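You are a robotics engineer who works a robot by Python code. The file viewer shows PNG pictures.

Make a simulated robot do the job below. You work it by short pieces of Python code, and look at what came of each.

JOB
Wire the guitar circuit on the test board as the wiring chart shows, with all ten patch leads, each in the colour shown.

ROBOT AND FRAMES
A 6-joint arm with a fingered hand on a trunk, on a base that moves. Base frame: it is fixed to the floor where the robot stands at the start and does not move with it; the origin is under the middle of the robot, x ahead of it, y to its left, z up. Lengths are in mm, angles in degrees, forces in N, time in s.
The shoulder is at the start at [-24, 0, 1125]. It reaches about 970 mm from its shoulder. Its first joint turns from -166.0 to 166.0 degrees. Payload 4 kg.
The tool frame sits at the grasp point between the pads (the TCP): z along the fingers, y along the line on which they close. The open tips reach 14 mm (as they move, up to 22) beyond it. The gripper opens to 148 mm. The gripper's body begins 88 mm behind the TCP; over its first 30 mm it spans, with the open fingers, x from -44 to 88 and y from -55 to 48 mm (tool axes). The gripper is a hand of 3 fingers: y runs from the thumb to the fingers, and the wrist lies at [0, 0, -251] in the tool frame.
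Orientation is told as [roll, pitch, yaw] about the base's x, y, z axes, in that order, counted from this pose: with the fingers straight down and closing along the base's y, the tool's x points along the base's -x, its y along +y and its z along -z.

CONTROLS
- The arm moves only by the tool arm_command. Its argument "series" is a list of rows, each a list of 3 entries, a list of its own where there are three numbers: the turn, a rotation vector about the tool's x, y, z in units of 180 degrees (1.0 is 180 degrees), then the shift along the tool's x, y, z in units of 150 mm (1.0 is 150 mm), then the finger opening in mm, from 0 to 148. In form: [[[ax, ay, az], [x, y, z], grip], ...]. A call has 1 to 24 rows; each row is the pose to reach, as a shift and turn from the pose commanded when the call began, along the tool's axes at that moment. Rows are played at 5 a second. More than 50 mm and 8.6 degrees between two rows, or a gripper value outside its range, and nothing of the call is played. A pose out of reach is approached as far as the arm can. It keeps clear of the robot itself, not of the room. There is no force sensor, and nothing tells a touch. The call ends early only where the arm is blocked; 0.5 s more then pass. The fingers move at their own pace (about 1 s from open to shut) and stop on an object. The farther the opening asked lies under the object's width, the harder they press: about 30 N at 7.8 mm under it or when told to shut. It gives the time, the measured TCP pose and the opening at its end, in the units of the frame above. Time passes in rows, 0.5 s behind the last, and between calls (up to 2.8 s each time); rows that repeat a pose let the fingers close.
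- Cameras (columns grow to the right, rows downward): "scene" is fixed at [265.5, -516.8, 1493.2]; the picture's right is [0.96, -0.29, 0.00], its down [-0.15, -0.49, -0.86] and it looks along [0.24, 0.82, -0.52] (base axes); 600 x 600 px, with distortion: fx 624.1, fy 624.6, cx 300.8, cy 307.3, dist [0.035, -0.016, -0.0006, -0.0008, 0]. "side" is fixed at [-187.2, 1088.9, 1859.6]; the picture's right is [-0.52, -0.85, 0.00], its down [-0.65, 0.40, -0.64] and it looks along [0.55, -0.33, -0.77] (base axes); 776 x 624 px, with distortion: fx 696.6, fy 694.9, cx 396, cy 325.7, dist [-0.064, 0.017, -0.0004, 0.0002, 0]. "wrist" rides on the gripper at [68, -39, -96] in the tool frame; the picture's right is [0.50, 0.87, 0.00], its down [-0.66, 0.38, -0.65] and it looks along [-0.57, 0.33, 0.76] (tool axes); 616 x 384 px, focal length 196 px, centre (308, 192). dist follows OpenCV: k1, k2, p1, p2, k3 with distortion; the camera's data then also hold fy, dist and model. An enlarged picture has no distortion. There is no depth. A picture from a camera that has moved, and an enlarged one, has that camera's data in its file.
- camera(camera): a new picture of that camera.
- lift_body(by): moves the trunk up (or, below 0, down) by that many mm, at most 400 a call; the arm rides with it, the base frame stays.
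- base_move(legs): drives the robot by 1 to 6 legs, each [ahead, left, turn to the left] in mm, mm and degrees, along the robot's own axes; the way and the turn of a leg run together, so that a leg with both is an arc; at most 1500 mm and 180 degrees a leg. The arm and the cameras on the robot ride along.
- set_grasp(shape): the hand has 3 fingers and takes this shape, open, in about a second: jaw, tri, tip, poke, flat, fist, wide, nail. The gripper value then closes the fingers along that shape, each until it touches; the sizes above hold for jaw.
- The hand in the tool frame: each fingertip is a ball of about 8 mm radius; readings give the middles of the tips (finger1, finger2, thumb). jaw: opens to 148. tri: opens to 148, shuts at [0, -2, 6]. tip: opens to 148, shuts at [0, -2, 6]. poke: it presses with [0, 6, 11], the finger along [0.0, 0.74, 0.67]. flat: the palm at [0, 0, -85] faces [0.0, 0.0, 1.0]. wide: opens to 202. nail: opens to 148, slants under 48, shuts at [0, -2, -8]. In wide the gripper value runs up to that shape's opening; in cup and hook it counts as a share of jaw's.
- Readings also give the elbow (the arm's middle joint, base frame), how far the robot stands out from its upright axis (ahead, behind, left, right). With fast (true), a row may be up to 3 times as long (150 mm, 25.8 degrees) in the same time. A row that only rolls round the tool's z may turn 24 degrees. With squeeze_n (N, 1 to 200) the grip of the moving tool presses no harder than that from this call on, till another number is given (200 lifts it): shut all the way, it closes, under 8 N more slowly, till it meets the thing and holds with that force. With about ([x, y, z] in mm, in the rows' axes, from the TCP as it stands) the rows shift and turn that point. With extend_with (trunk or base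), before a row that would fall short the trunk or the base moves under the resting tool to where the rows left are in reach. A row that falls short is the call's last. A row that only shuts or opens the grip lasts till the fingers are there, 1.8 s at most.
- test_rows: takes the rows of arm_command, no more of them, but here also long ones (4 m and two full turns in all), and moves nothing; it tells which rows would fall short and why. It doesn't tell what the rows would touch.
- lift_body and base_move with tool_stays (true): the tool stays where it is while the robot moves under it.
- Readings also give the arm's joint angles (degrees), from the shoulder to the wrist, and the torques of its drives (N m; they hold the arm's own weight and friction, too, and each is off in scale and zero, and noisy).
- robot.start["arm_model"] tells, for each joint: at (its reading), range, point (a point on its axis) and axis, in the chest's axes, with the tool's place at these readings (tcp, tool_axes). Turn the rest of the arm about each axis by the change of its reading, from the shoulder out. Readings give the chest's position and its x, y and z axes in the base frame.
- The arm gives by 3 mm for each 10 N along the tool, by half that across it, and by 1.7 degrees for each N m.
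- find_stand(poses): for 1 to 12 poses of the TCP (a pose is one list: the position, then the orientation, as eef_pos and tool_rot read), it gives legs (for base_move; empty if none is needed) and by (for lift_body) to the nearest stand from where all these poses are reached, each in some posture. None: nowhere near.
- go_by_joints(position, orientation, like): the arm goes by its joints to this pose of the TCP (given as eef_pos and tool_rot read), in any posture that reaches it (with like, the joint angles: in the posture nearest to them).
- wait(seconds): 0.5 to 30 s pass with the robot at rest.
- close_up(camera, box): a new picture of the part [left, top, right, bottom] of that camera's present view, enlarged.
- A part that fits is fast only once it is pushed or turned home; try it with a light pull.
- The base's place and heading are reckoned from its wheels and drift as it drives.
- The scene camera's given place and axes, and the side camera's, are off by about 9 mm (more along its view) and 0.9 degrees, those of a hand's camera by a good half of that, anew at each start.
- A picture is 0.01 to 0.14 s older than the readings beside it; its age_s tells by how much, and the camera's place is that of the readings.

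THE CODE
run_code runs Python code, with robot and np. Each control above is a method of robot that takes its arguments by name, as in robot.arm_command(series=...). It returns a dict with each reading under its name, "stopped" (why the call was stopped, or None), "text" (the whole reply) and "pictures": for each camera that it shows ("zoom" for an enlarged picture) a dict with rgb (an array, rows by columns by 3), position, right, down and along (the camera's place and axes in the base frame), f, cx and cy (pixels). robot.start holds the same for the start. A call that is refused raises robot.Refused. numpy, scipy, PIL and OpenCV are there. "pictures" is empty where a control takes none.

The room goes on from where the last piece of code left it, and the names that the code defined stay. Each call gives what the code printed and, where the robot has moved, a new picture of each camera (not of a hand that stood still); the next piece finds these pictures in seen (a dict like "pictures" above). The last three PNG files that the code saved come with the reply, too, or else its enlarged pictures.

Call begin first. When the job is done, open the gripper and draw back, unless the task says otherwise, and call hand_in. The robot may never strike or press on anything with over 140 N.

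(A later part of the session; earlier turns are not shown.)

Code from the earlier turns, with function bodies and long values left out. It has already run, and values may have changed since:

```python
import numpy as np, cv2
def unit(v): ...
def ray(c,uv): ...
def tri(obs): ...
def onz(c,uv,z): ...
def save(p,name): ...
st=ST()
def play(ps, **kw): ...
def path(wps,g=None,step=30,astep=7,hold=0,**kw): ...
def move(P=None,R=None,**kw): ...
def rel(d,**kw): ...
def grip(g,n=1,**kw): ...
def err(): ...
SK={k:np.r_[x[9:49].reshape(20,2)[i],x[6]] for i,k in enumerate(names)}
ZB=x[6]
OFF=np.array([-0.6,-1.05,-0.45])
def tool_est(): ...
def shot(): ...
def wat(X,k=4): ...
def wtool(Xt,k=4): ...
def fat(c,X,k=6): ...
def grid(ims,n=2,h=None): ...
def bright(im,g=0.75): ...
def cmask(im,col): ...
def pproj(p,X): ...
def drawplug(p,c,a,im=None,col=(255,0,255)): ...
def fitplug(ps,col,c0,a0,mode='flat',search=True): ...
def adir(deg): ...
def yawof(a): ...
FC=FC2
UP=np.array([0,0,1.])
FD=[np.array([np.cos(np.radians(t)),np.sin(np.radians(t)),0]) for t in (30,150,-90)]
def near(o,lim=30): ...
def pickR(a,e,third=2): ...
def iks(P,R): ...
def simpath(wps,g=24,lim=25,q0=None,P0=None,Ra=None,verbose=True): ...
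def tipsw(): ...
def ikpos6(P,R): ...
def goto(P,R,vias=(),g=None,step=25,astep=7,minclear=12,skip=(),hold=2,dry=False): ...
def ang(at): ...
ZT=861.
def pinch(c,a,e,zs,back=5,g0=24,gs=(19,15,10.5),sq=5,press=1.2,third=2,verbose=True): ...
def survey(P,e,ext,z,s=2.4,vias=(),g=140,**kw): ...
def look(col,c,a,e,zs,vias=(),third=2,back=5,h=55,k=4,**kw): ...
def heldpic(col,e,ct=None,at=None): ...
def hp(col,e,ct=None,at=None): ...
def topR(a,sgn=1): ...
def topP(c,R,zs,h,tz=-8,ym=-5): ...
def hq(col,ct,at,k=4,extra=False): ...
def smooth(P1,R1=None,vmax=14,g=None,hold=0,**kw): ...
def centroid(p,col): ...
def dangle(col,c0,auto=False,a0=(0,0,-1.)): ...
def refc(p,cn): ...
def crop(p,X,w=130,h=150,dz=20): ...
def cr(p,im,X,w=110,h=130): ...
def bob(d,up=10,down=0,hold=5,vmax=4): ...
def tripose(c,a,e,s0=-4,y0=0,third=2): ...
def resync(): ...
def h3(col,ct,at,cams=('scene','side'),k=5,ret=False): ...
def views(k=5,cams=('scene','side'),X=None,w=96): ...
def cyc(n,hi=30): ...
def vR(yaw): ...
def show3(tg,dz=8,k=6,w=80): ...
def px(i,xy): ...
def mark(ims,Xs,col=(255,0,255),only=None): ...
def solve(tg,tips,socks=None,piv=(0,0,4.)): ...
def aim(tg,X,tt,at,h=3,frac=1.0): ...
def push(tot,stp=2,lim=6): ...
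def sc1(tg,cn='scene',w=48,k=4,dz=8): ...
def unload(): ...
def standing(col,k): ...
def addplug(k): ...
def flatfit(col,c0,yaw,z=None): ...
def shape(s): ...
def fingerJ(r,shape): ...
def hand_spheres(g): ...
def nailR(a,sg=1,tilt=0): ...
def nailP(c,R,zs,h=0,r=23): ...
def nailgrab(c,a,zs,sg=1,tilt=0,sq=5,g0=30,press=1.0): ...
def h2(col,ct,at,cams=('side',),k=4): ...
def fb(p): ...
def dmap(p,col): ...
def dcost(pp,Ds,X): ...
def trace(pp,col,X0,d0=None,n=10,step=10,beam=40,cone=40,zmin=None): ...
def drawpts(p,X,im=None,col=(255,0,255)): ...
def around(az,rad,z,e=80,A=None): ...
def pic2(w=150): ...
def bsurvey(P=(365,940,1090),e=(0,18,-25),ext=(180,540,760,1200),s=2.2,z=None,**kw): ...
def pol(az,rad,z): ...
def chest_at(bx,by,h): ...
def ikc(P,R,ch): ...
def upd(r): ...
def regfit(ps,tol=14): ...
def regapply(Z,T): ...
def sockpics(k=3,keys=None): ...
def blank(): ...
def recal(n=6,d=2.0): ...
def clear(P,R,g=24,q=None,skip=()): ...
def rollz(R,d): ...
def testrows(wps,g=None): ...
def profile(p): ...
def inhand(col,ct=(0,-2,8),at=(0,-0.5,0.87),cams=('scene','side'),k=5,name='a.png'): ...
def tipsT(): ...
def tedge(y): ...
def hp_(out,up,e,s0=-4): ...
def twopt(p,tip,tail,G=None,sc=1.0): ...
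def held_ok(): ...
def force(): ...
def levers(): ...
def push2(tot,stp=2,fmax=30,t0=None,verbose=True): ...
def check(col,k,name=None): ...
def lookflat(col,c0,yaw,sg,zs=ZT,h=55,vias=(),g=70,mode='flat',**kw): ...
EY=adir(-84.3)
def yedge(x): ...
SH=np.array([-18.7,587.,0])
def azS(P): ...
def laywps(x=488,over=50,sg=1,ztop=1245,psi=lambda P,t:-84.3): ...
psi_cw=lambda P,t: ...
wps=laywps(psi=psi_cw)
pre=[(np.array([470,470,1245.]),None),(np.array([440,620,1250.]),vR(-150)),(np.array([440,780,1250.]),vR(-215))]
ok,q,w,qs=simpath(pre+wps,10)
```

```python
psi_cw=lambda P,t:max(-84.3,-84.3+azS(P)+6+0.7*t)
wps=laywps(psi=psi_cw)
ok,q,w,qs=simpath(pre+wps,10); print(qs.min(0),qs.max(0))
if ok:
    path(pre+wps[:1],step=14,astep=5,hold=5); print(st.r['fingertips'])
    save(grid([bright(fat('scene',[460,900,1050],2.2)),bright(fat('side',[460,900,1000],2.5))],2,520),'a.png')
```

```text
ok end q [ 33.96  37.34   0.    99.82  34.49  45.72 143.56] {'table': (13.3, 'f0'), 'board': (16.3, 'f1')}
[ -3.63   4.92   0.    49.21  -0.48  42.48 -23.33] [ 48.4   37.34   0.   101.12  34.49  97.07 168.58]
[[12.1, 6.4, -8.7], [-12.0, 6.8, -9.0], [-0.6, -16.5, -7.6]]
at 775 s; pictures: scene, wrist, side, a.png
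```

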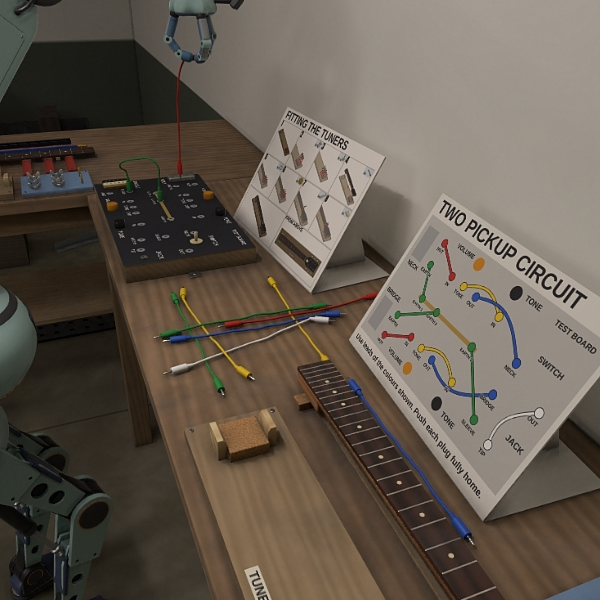

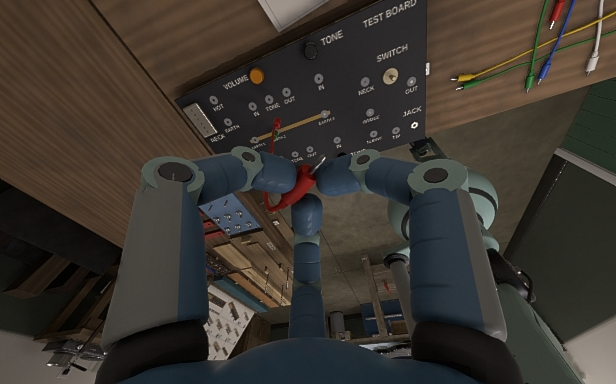

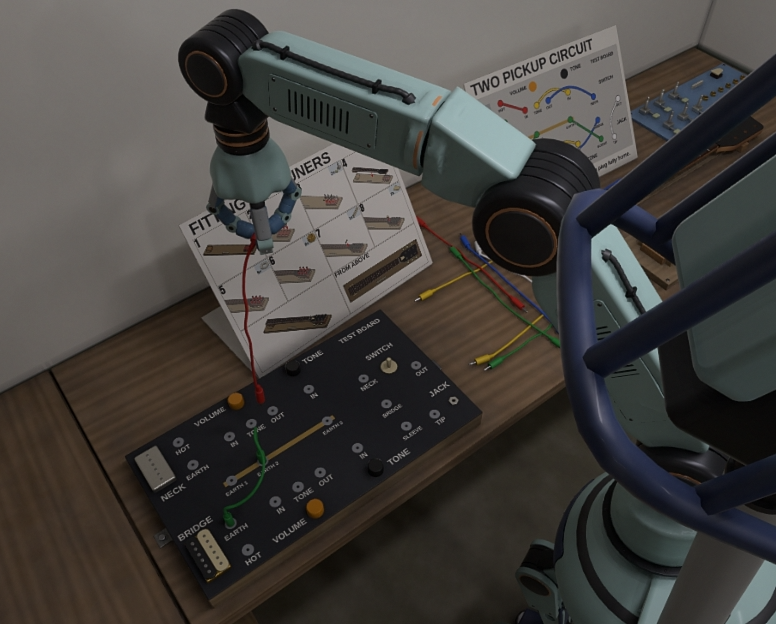

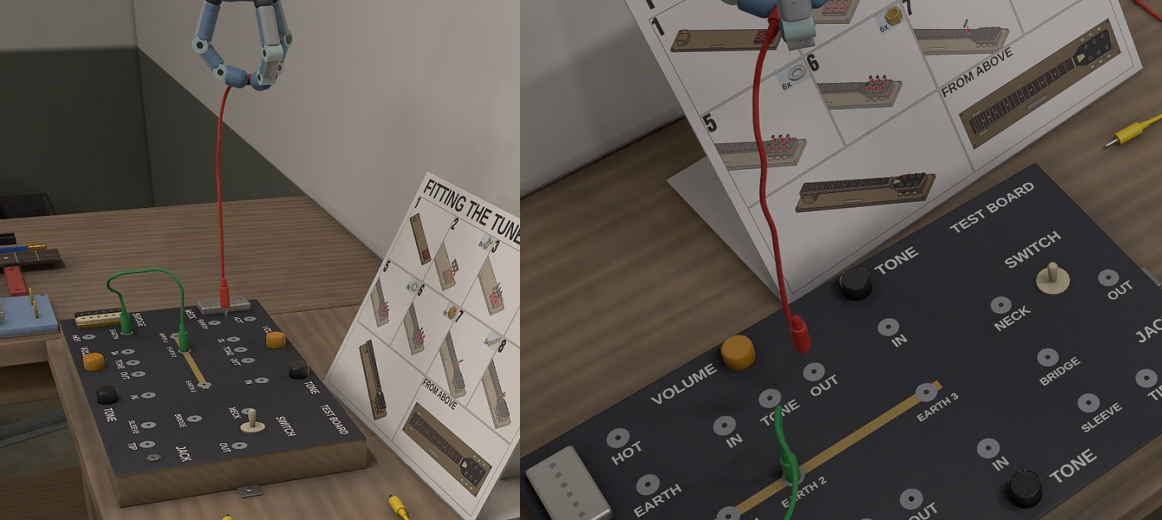

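```python
def hangfit(col,X0,k=6):
    pp=[fb(fat('side',X0,4)),fb(fat('scene',X0,5))]; ob=[]
    for p in pp:
        m=(cmask(p['rgb'],col)>0).astype(np.uint8); D=cv2.distanceTransform(m,cv2.DIST_L2,5); uv0=pproj(p,X0)
        yy,xx=np.mgrid[:D.shape[0],:D.shape[1]]; sc=p['f']/np.linalg.norm(X0-p['position']); D=cv2.GaussianBlur(D,(0,0),2*sc)*(np.hypot(xx-uv0[0],yy-uv0[1])<55*sc)
        v,u=np.unravel_index(D.argmax(),D.shape); ob.append((p,(u,v)))
    X,e=tri(ob); c,a,s=fitplug(pp,col,X,-UP,'free'); print('hang',c,a,'res',e,'score %.0f'%s); return c,a,pp
cb,ab,pp=hangfit('red',st.P+[-25,30,-270]); print(cb-st.P)
T0=np.array([488,yedge(488),ZB])+EY*(50-304); d=np.r_[(T0-cb)[:2],0]; print(T0,d)
wps[0]=(wps[0][0]+d,wps[0][1]); wps[1]=(np.r_[(wps[1][0]+d)[:2],st.Pc[2]-(cb[2]-26-ZB)-1],wps[1][1]); wps[2]=(wps[2][0]+d/2,wps[2][1]); print(wps[1][0])
ok,q,w,qs=simpath(wps,10); assert ok
path(wps[:1],step=4,hold=3); path(wps[1:2],step=8,hold=1); path(wps[2:],step=12,astep=4,hold=2); print(st.r['fingertips'])
save(grid([bright(fat('scene',[470,740,900],3)),bright(fat('side',[470,780,900],3))],2,520),'a.png')
```

```text
hang [424.02 955.27 990.99] [-0.01  0.01 -1.  ] res [0.14 0.14] score 336
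[ -41.13   57.07 -253.81]
[462.77 934.6  901.11] [ 38.76 -20.68   0.  ]
[ 505.    879.09 1180.13]
  ok end q [ 33.96  37.34   0.    99.82  34.49  45.72 143.56] {'table': (13.3, 'f0'), 'board': (16.3, 'f1')}
[[12.1, 6.4, -8.7], [-11.7, 6.4, -10.1], [0.6, -17.6, -8.9]]
at 794 s; pictures: scene, wrist, side, a.png
```

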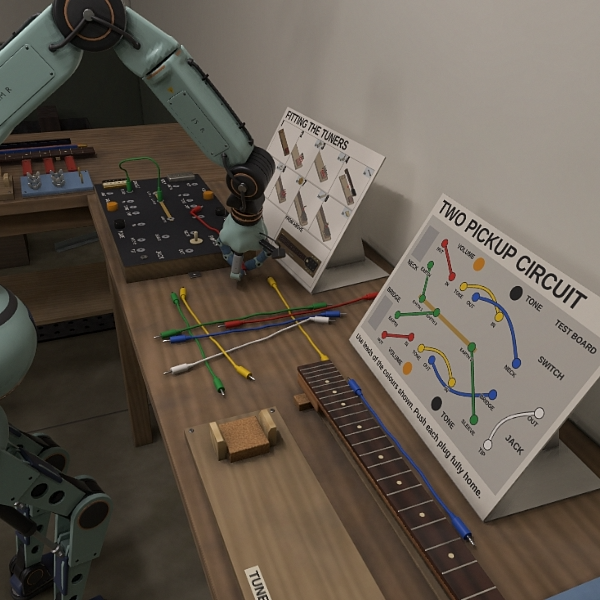

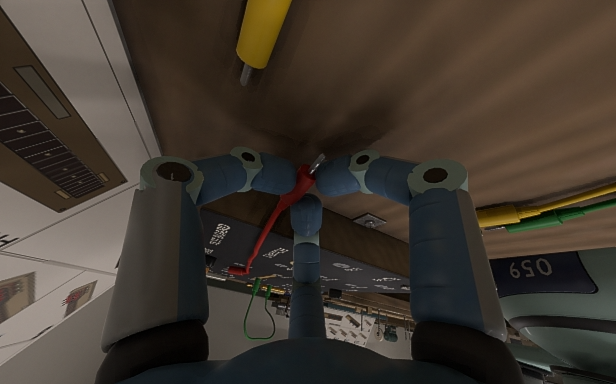

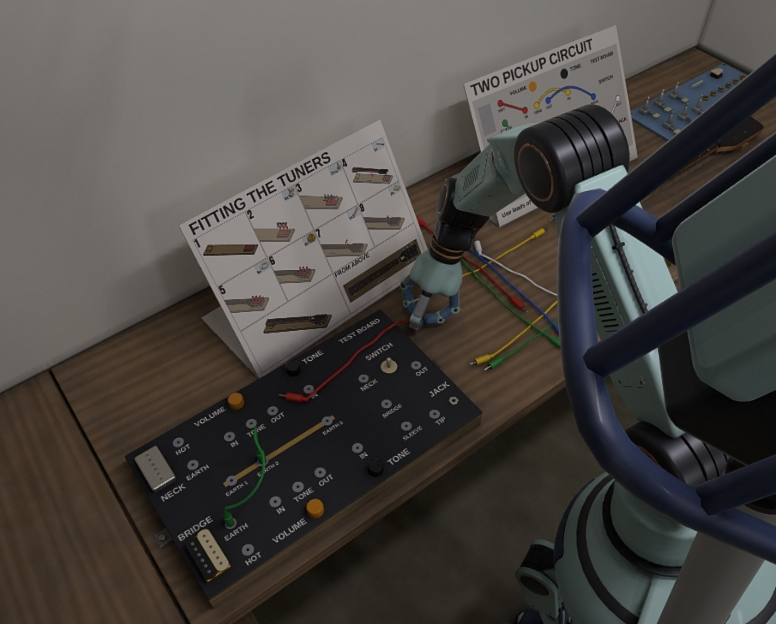

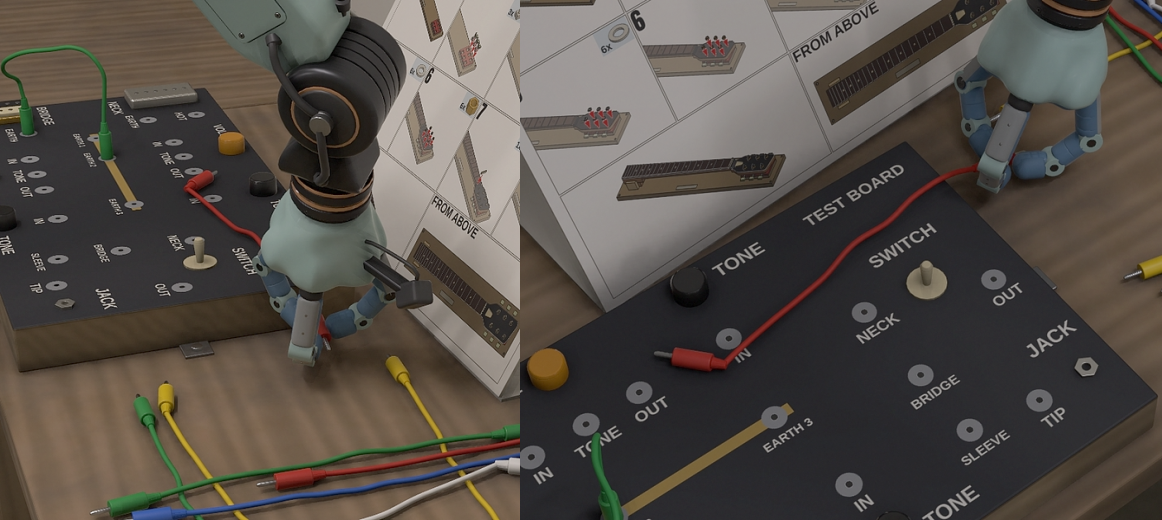

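```python
Cf=st.P+st.R@np.array([0,-5,-6.]); print(Cf)
grip(22,2); grip(40,3); print(st.r['fingertips']); rel([-5,-5,40],step=10); rel([-40,0,90],step=25)
def propfit(col,c0,a0,k=4,name='a.png'):
    pp=[wat(c0,k),fb(fat('scene',c0,6)),fb(fat('side',c0,6))]
    c,a,s=fitplug(pp,col,c0,a0,'free'); c,a,s=fitplug(pp,col,c,a,'free',search=False)
    print('prop c',c,'a',a,'lean %.1f yaw %.1f'%(np.degrees(np.arcsin(-a[2])),yawof(a)),'tip z',(c+a*26)[2]-ZT,'out %.1f'%((c-np.array([c[0],yedge(c[0]),0]))@EY),'score %.0f'%s)
    ims=[drawplug(pp[0],c,a)]
    for p in pp[1:]:
        uv=pproj(p,c).round().astype(int); ims.append(np.pad(drawplug(p,c,a),((128,128),(128,128),(0,0)))[uv[1]:uv[1]+256,uv[0]:uv[0]+256])
    save(grid(ims,3,384),name); return c,a,s
c0=np.r_[Cf[:2]+[0,3],877]; a0=unit(EY*np.cos(0.55)-UP*np.sin(0.55))
P,R=tripose(c0,a0,78,s0=-3,y0=-0.5)
goto(P-R[:,2]*120+[-25,0,0],R,g=60); shape('tri'); move(P-R[:,2]*50-OFF,R,g=60,hold=3)
c,a,s=propfit('red',c0,a0)
for e in (74,78,82,86):
    P,R=tripose(c,a,e,s0=-3,y0=-0.5); print(e,near(clear(P,R,25),20))
```

```text
[499.08 631.41 884.13]
[[24.4, 14.3, -8.0], [-24.8, 13.8, -8.1], [-0.1, -27.8, -8.9]]
  ok end q [ 15.33  20.94   0.   101.17 -12.38  53.02 -73.73] {}
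prop c [497.14 639.22 878.72] a [ 0.21 -0.78 -0.58] lean 35.7 yaw -74.8 tip z 2.550188759153798 out 43.2 score 222
74 {'board': (-2.1, 'f1'), 'table': (16.7, 'f0')}
78 {'board': (0.7, 'f1'), 'table': (17.8, 'f0')}
82 {'board': (3.3, 'f1'), 'table': (18.8, 'f0')}
86 {'board': (5.5, 'f1'), 'table': (19.9, 'f0')}
at 813 s; pictures: scene, wrist, side, a.png
```

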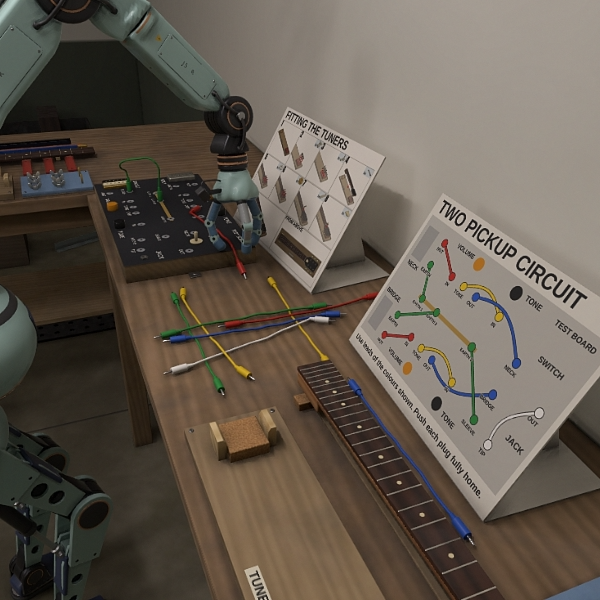

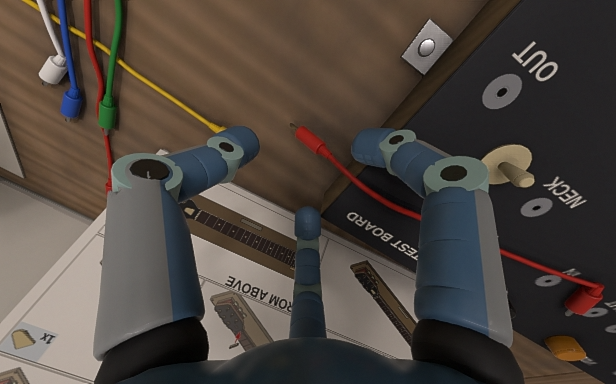

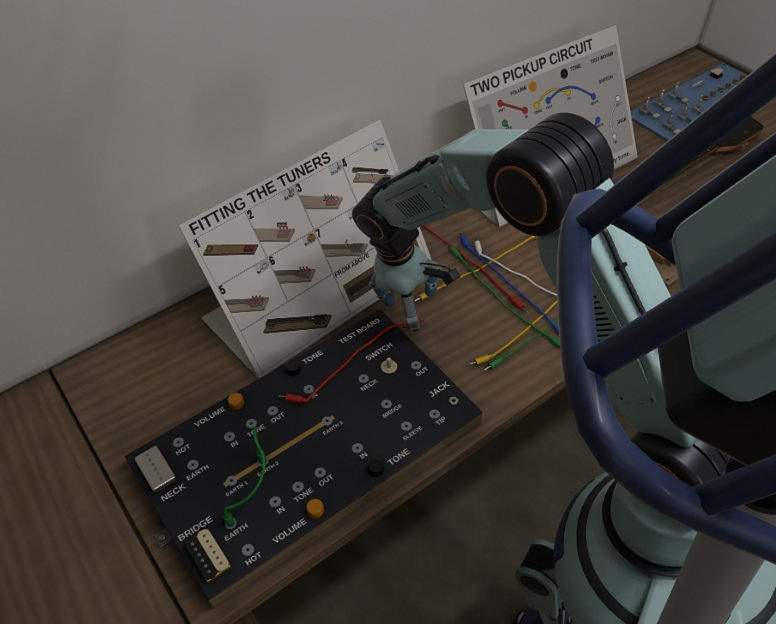

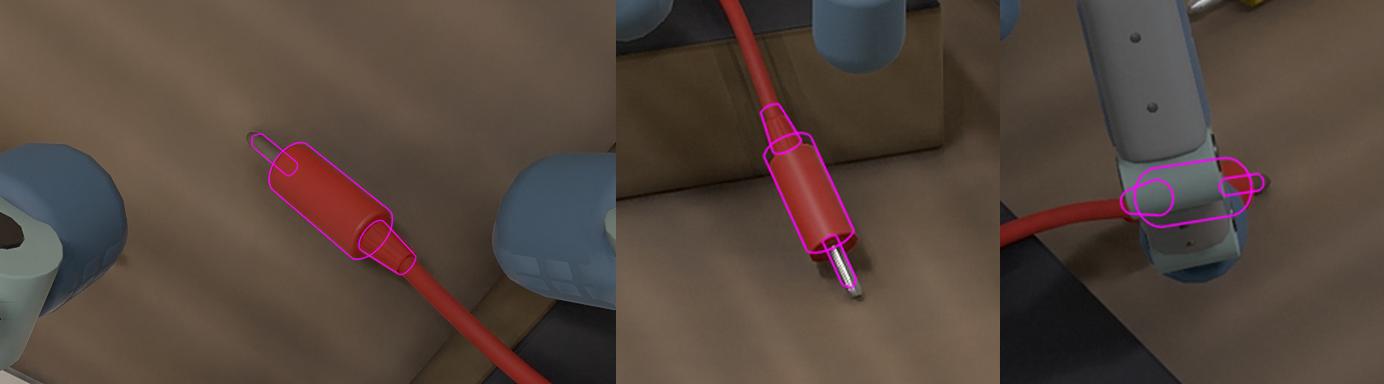

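```python
def tripick(c,a,e=80,s0=-2,g=23,y0=-0.5):
    P,R=tripose(c,a,e,s0=s0,y0=y0); print('clear',near(clear(P,R,g),20))
    u=unit(R[:,2]+np.r_[a[:2],0]*-0.25)
    move(P-OFF-u*30,R,g=g,step=12,astep=4,hold=2); move(P-OFF,R,step=4,hold=2); print('down',err()[0]-OFF)
    im=bright(wtool([0,-2,8],5))
    grip(15,1,squeeze_n=8); grip(0,5,squeeze_n=8); print('shut',st.r['fingertips']); return im
def align(seq=(12,12,16,20,20,25,30,30,30,30)):
    for hi in seq:
        cyc(1,hi); T=tipsT()
        if not held_ok(): print('LOST at',hi,T); return False
    print('aligned',T.tolist(),st.r['finger_gap']); return True
c=c+np.array([0,-0.5,-0.8])
im0=tripick(c,a); rel(EY*4+UP*15,step=4,hold=1); im1=bright(wtool([0,-2,8],5))
ok=align((12,12,16,20)); save(np.hstack([im0,im1,bright(wtool([0,-2,8],5))]),'a.png')
```

```text
clear {'board': (2.2, 'f1'), 'table': (17.0, 'f0')}
down [ 0.94  2.17 -1.09]
shut [[11.4, 6.1, 3.8], [-11.4, 6.0, 3.5], [0.6, -12.6, 3.4]]
aligned [[10.4, 4.6, 4.7], [-11.0, 3.9, 4.5], [0.2, -8.8, 3.2]] 14.6
at 828 s; pictures: scene, wrist, side, a.png
```

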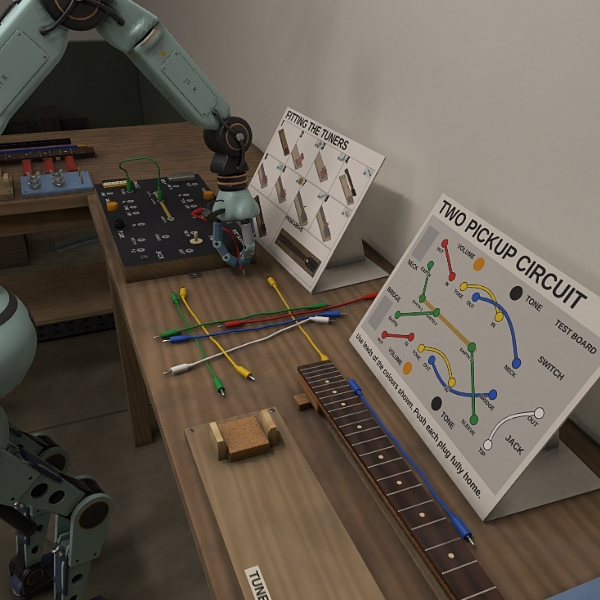

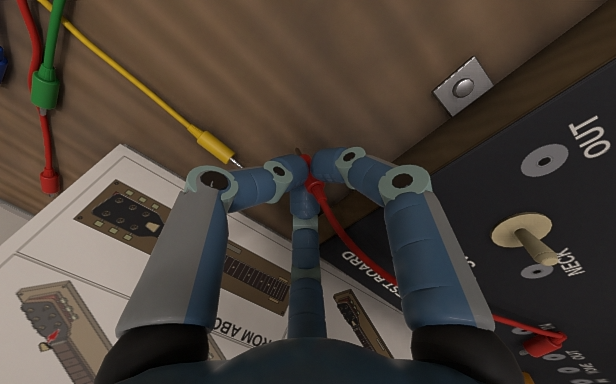

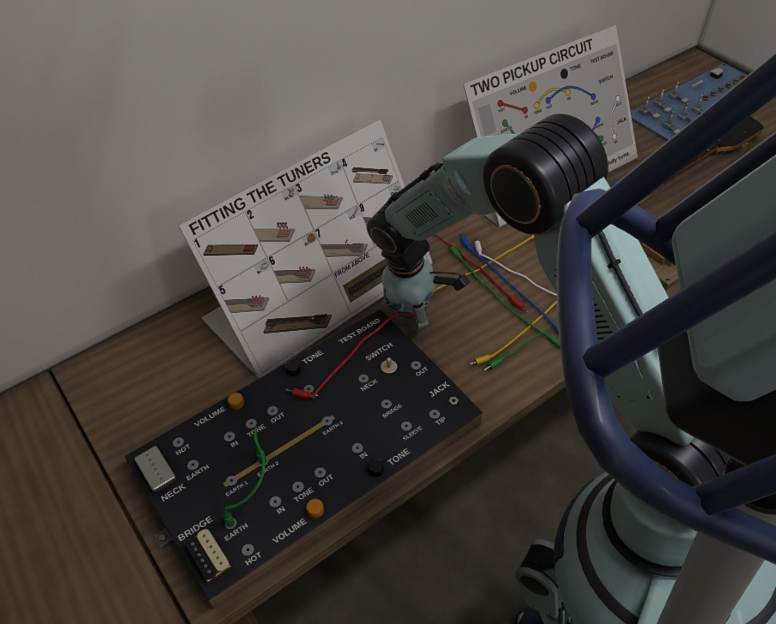

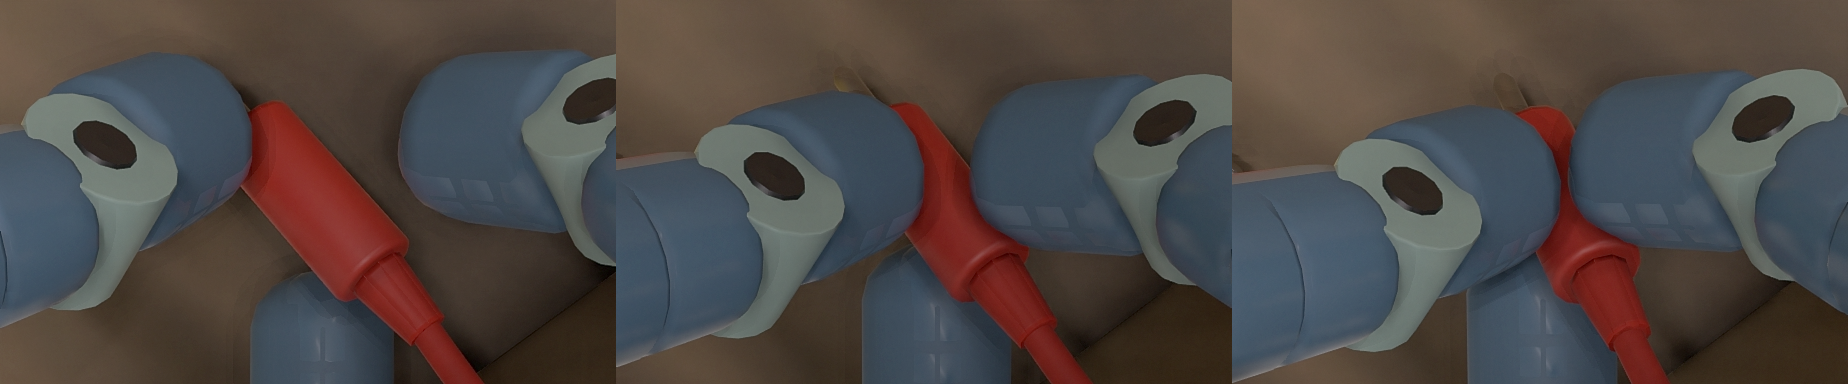

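```python
ok=align((20,20,20,25,25,30,30,30)); im=bright(wtool([0,-2,8],5))
if ok:
    grip(0,2,squeeze_n=20)
    wps=[(np.array([490,650,950.]),vR(10)),(np.array([470,720,1070.]),vR(15)),(np.array([450,800,1150.]),vR(25)),(np.array([450,840,1220.]),vR(40))]
    ok,q,w,qs=simpath(wps,8); path(wps,step=12,astep=5,hold=5); print(st.r['fingertips'])
    cb,ab,pp=hangfit('red',st.P+st.R[:,1]*35+[0,0,-210]); print(st.R.T@(cb-st.P))
    save(grid([im,bright(fat('scene',st.P+[0,0,-130],2.4)),bright(fat('side',st.P+[0,0,-130],2.5))],3,450),'a.png')
```

```text
LOST at 25 [[ 9.1  3.9  5.3]
 [-9.   2.9  4.2]
 [ 0.4 -4.7  2. ]]
at 837 s; pictures: scene, wrist, side, 1148_zoom.png
```

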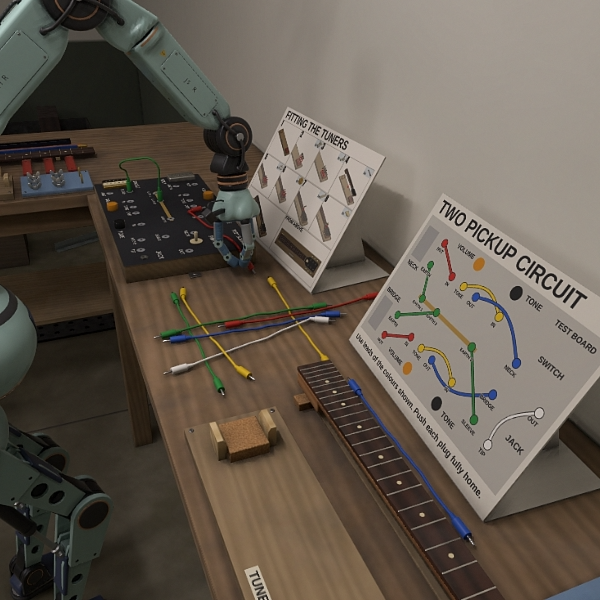

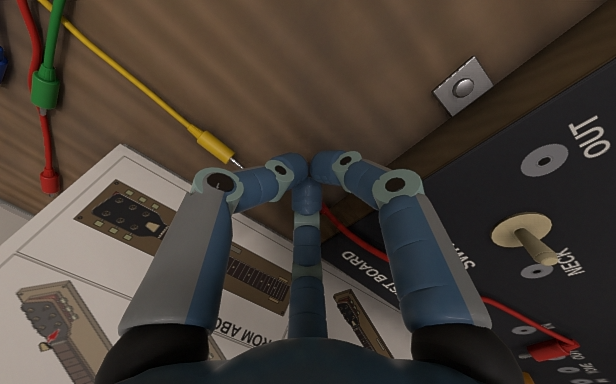

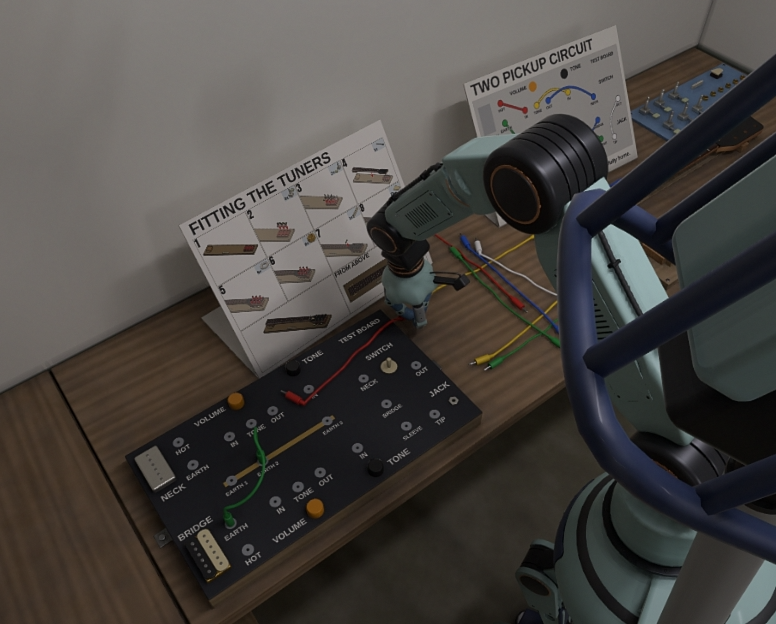

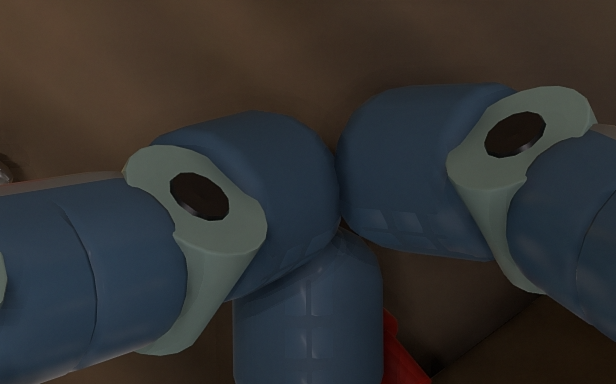

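```python
grip(40,2); rel([-10,0,35],step=10,g=60,hold=3)
p=shot(); save(grid([bright(wat([505,645,878],3)),bright(fat('scene',[500,650,880],6)),bright(fat('side',[500,680,890],6))],3,450),'a.png')
```

```text
at 841 s; pictures: scene, wrist, side, a.png
```

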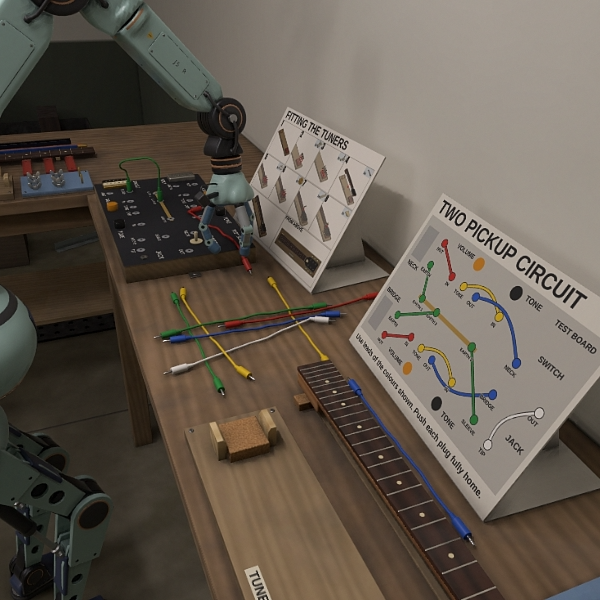

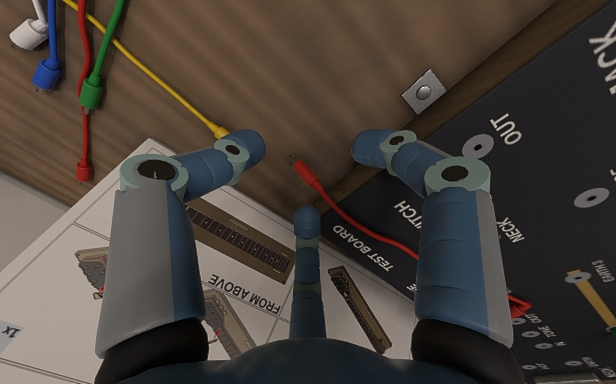

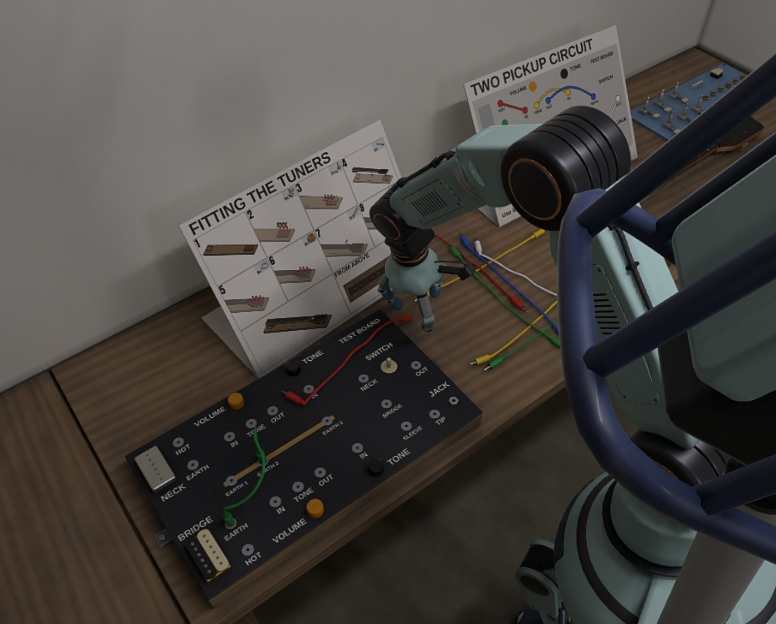

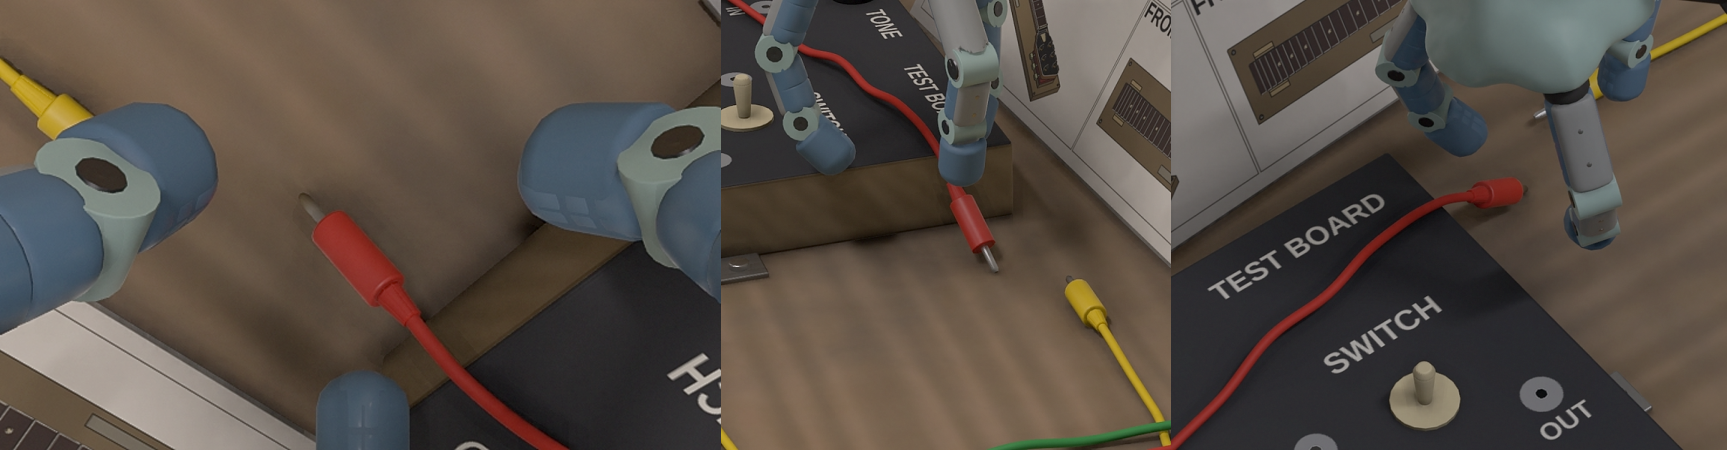

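```python
c0=onz(fb(dict(FC['side'])),(294,398),ZB+6); print(c0)
def flatpose(c,a,zs,e=50,sp=-7.5,r=13.5,h=6.3):
    R=pickR(a,e); M=np.r_[(c+a*sp)[:2],zs+h]; return M-R@np.array([0,r/2,5.5]),R
def lookpinch(col,c0,yaw,zs,e=50,h=50,vias=(),**kw):
    c0=np.r_[c0[:2],zs+6.]; P,R=flatpose(c0,adir(yaw),zs,e)
    goto(P-R[:,2]*h*0.6+UP*h*0.6-OFF,R,vias=vias,g=60,**kw)
    p=wat(c0,3); c,a,s=fitplug([p],col,c0,adir(yaw),'flat'); p=wat(c,4); c,a,s=fitplug([p],col,c,a,'flat')
    P,R=flatpose(c,a,zs,e); print('plug',c,'yaw %.1f'%yawof(a),'score %.0f'%s,near(clear(P,R,24),25),'q',st.q)
    save(drawplug(p,c,a),'a.png'); return c,a,s
rel([-10,0,50],step=20)
c,a,s=lookpinch('red',c0,55,ZB,vias=[[430,750,1020]])
```

```text
[443.87 908.22 907.11]
  ok end q [  4.18  18.04   0.   125.69 110.82  20.35  44.73] {}
plug [443.83 908.04 907.11] yaw 26.3 score 417 {'board': (1.1, 'f1')} q [  4.2  17.9   0.  126.  111.5  20.4  44. ]
at 854 s; pictures: scene, wrist, side, a.png
```

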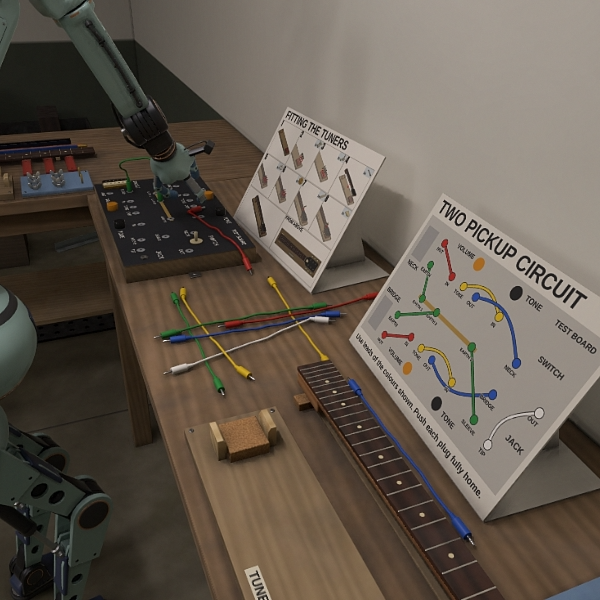

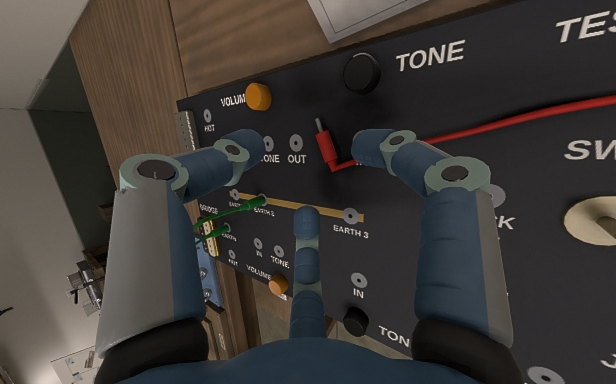

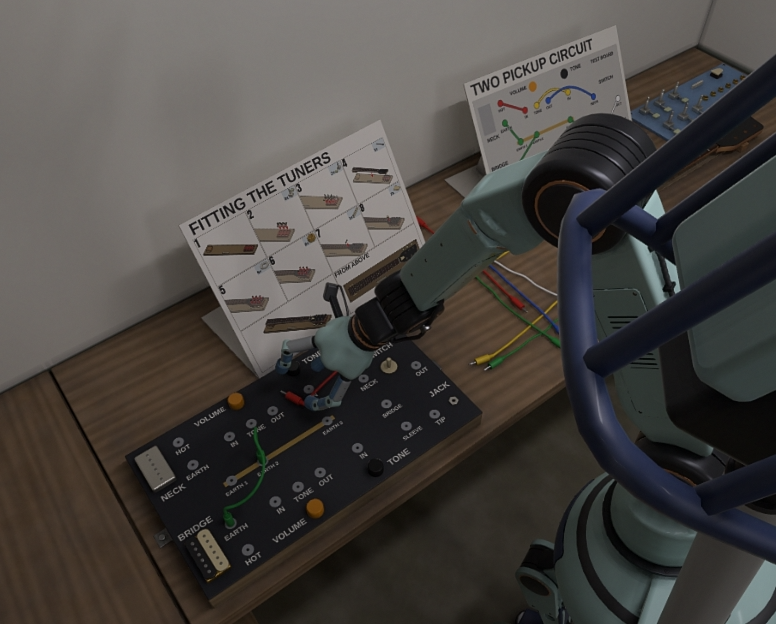

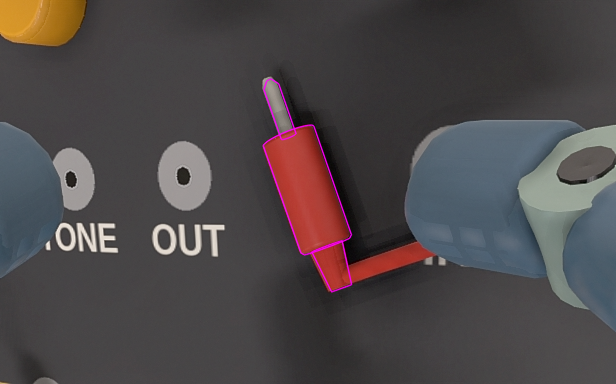

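```python
for e in (45,50,55):
    P,R=flatpose(c,a,ZB,e); print(e,[q.round().tolist() for q in iks(P,R)],near(clear(P,R,24),25))
P,R=flatpose(c,a,ZB,50)
ok,q,w,qs=simpath([(P-R[:,2]*20+UP*15,R),(P,R)],24); print(qs.round())
for yaw in (26,60,90,-60,-90,120):
    Rv=pickR(adir(yaw),138); Pv=SK['nIN']+[0,0,35]; print(yaw,[q.round().tolist() for q in iks(Pv,Rv)],near(clear(SK['nIN']+[0,0,24],Rv,10),25))
```

```text
45 [[-9.0, 27.0, 0.0, 128.0, -160.0, 29.0, -10.0], [-9.0, 27.0, 0.0, 128.0, 20.0, -29.0, 170.0]] {'board': (0.2, 'f1')}
50 [[-9.0, 26.0, 0.0, 125.0, -154.0, 20.0, -16.0], [-9.0, 26.0, 0.0, 125.0, 26.0, -20.0, 164.0]] {'board': (1.1, 'f1')}
55 [[-8.0, 26.0, 0.0, 122.0, -142.0, 12.0, -29.0], [-8.0, 26.0, 0.0, 122.0, 38.0, -12.0, 151.0]] {'board': (2.1, 'f1')}
  IK trouble at [428.05 896.05 953.99] [ -3.05  18.95   0.   127.75 164.    14.08  12.71] 7.7
  BAD end q [ -2.76  25.23   0.   123.57 164.    14.09  19.88] {'board': (1.1, 'f1')}
[[ -0.  18.   0. 128. 140.  16.  26.]
 [ -3.  19.   0. 128. 164.  14.  13.]
 [ -3.  20.   0. 126. 164.  11.  20.]
 [ -3.  23.   0. 125. 164.  13.  20.]
 [ -3.  25.   0. 124. 164.  14.  20.]]
26 [] {'board': (3.9, 'f2')}
60 [] {'board': (4.0, 'f2')}
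90 [] {'board': (4.0, 'f2'), 'pickups': (21.0, 'f2')}
-60 [[3.0, 48.0, 0.0, 76.0, 55.0, 66.0, -125.0], [3.0, 48.0, 0.0, 76.0, -125.0, -66.0, 55.0]] {'board': (3.9, 'f2'), 'knobs': (5.6, 'f2')}
-90 [[0.0, 37.0, 0.0, 100.0, 82.0, 41.0, -130.0], [0.0, 37.0, 0.0, 100.0, -98.0, -41.0, 50.0]] {'board': (4.0, 'f2')}
120 [[-30.0, 66.0, 0.0, 40.0, -44.0, 95.0, 127.0], [-30.0, 66.0, 0.0, 40.0, 136.0, -95.0, -53.0]] {'board': (3.9, 'f2')}
at 854 s; pictures: none, as the robot has not moved
```

```python
rel([-10,-10,90],step=25)
P,R=flatpose(c,a,ZB,50)
goto(P+[-20,-10,130],R,g=50)
ok,q,w,qs=simpath([(P-R[:,2]*30+UP*30,R),(P,R)],24); print(qs[[0,-1]].round()); assert ok
move(P-R[:,2]*30+UP*30-OFF,R,step=20,g=50,hold=2)
p=wat(c,4); c,a,s=fitplug([p],'red',c,a,'flat'); print(c,yawof(a),s,err())
def flatgrab(c,a,zs,e=50,sp=-7.5,sq=6,h=6.3,g0=24):
    r0=8+g0/2; P0,R=flatpose(c,a,zs,e,sp,r0,h); P1,_=flatpose(c,a,zs,e,sp,13.5,h)
    P0[:2]=P1[:2]
    move(P0+UP*22-R[:,2]*8-OFF,R,g=g0,step=12,astep=4,hold=2); move(P0+UP*4-OFF,step=6); move(P0-OFF,step=2,hold=1)
    print('down',err()[0]-OFF,'tips z',tipsw()[:,2]-zs)
    rows=[]
    for g in (20,16,12):
        Pg,_=flatpose(c,a,zs,e,sp,8+g/2,h); Pg[:2]=P1[:2]; rows+=[(Pg-OFF,R,g)]*2
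    play(rows,squeeze_n=sq); play([(P1-OFF,R,0)]*5,squeeze_n=sq)
    print('shut',st.r['fingertips'],err()[0]-OFF,'tips z',tipsw()[:,2]-zs)
flatgrab(c,a,ZB); im0=bright(wtool([0,-2,8],5))
rel([0,0,20],step=4,hold=2); print(st.r['fingertips']); im1=bright(wtool([0,-2,8],5))
upd(robot.wait(seconds=8)); print(st.r['fingertips']); save(np.hstack([im0,im1,bright(wtool([0,-2,8],5))]),'a.png')
```

```text
ok end q [ -9.92   6.39   0.   126.36 -87.86   9.36 -82.93] {}
  ok end q [  -8.75   25.99    0.    125.25 -154.47   20.07  -15.74] {'board': (1.1, 'f1')}
[[ -10.   10.    0.  127. -113.   10.  -58.]
 [  -9.   26.    0.  125. -154.   20.  -16.]]
[442.66 908.29 907.11] 25.134378971066248 410.5170125835783 (array([-0.34, -1.07, -0.9 ]), array([ 0.13, -0.05,  0.  ]))
down [-0.99 -0.44  1.05] tips z [ 8.04  8.35 27.07]
shut [[10.6, 4.2, 4.0], [-11.7, 3.8, 4.4], [0.0, -8.6, 2.7]] [ 0.71  0.95 -0.86] tips z [ 8.21  8.19 17.43]
[[10.6, 4.2, 4.0], [-11.3, 3.6, 4.2], [0.0, -8.6, 2.7]]
[[10.6, 4.2, 4.0], [-11.3, 3.6, 4.2], [0.0, -8.6, 2.7]]
at 888 s; pictures: scene, wrist, side, a.png
```

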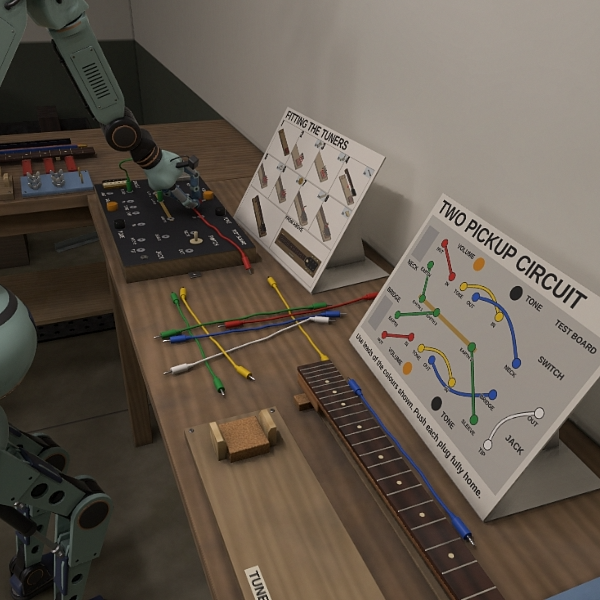

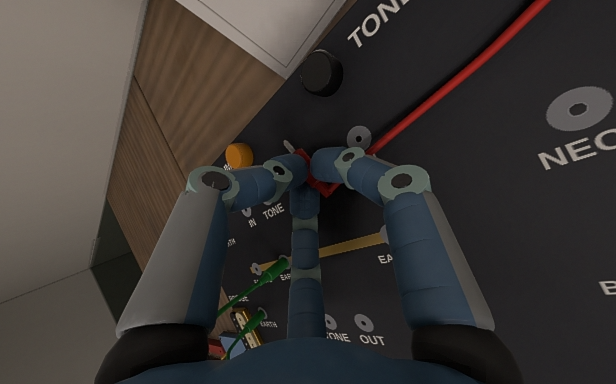

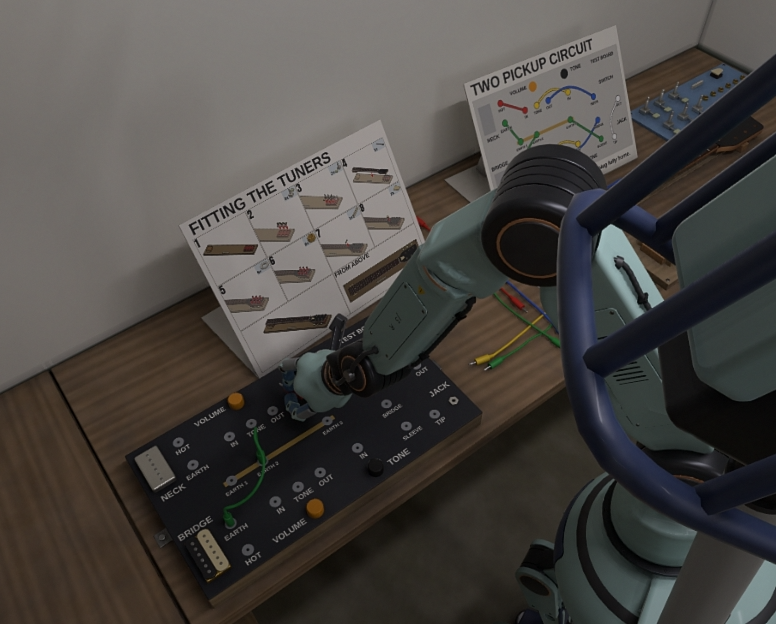

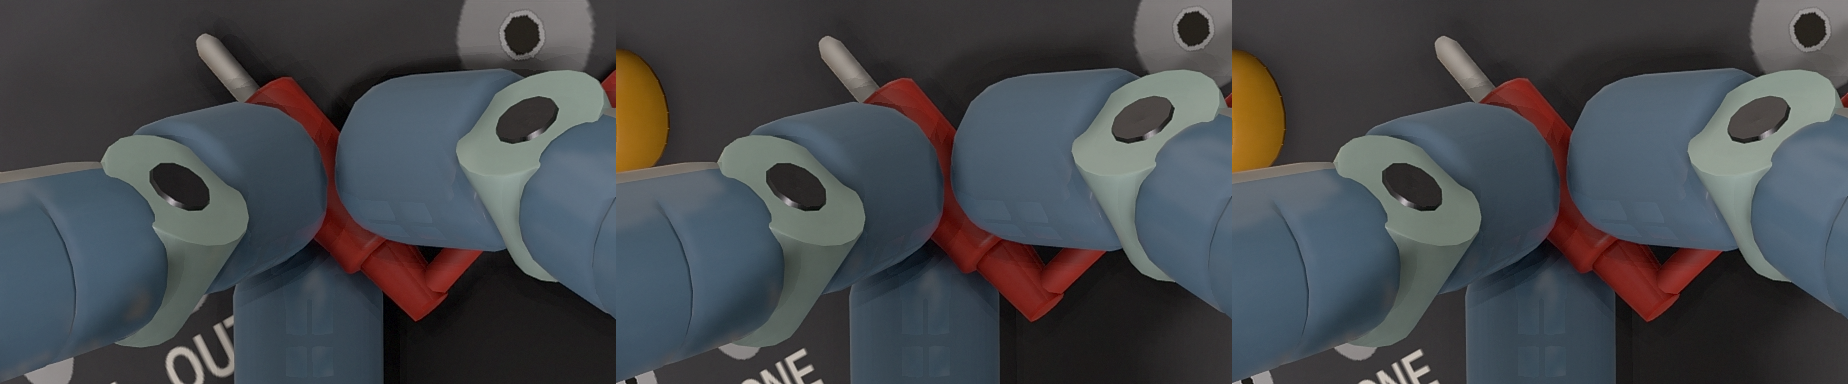

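```python
p=wtool([0,-2,8],5)
def planept(p,uv,x0=0):
    P,R=p['P'],p['R']; o,d=ray(p,uv); o=R.T@(o-P); d=R.T@d; return o+d*(x0-o[0])/d[0]
x0=tipsT()[:2,0].mean(); tipT=planept(p,(208,39),x0); tailT=planept(p,(432,304),x0); at=unit(tipT-tailT); print(tipT,tailT,np.linalg.norm(tipT-tailT),at,np.degrees(np.arccos(at[2])))
def uprightR(at,az):
    # tool orientation with plug axis 'at' straight down and the thumb side towards azimuth az
    u=unit(FD[2]-at*(FD[2]@at)); A=np.c_[u,np.cross(at,u),at]; h=adir(az); B=np.c_[h,np.cross(-UP,h),-UP]; return B@A.T
tg=SK['nIN']
for az in (-60,-75,-90,-105,-120):
    Rv=uprightR(at,az); Pv=tg+[0,0,10]-Rv@tipT; q=ikpos6(Pv,Rv); print(az,None if q is None else q.round(),near(clear(Pv-UP*17,Rv,8,q),30))
```

```text
[ -0.35 -18.75  35.39] [-0.35 16.74 -2.88] 52.19422458028491 [ 0.   -0.68  0.73] 42.842985765156506
-60 [   2.   45.    0.   76.   49.   64. -120.] {'knobs': (10.8, 'f2'), 'board': (13.9, 'f2')}
-75 [   2.   39.    0.   89.   59.   51. -119.] {'board': (13.8, 'f2'), 'knobs': (22.1, 'f2')}
-90 [  -0.   34.    0.   99.   72.   38. -119.] {'board': (13.8, 'f2')}
-105 [  -4.   30.    0.  108.   90.   27. -124.] {'board': (13.9, 'f2')}
-120 [  -8.   28.    0.  113.  122.   16. -140.] {'board': (13.9, 'f2'), 'plugs': (28.9, 'f2')}
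at 888 s; pictures: 1181_zoom.png
```

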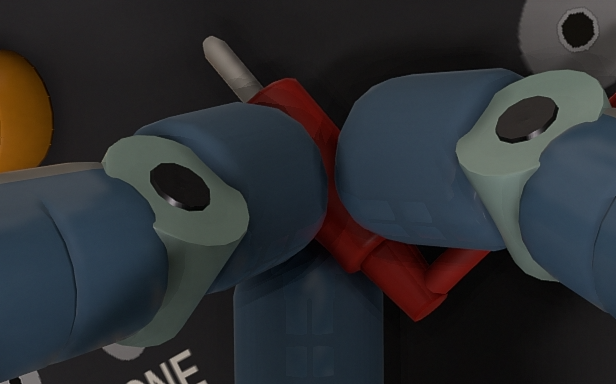

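```python
Rv=uprightR(at,-85); Pv=tg+[0,0,10]-Rv@tipT
rel([0,0,50],step=10)
goto(Pv+[0,-70,70],Rv,step=10,astep=4,hold=1); print(st.r['fingertips'])
move(Pv+[0,0,30]-OFF,step=8); move(Pv-OFF,step=6,hold=2); print(st.r['fingertips'],err())
def toolpts(*Xt):
    P,R=tool_est(); return [P+R@x for x in Xt]
def show3b(tg,dz=22,k=4.5):
    X=tg+[0,0,dz]; pp=[wat(X,k),fat('scene',X+[0,0,1],6),fat('side',X+[0,0,1],6)]; out=[]; st.v=[]
    for p in pp:
        ww=192 if p is pp[0] else 128; uv=pproj(p,X).round().astype(int); im=np.pad(bright(p,0.65),((ww,ww),(ww,ww),(0,0)))[uv[1]:uv[1]+2*ww,uv[0]:uv[0]+2*ww]
        sc=288/ww; out.append(cv2.resize(im,None,fx=sc,fy=sc,interpolation=cv2.INTER_CUBIC)); st.v.append((p,uv-ww,sc))
    return out
ims=show3b(tg); save(np.hstack(mark(ims,[tg]+toolpts(tipT,tailT))),'a.png')
```

```text
ok end q [   7.77   25.29    0.    101.76   60.5    49.71 -116.05] {}
[[10.5, 3.3, 4.8], [-11.3, 4.5, 5.2], [0.5, -6.8, 3.0]]
[[10.5, 3.3, 4.8], [-11.3, 4.5, 5.2], [0.5, -6.8, 3.0]] (array([-0.31, -1.23, -0.77]), array([ 0.17, -0.19,  0.3 ]))
at 905 s; pictures: scene, wrist, side, a.png
```

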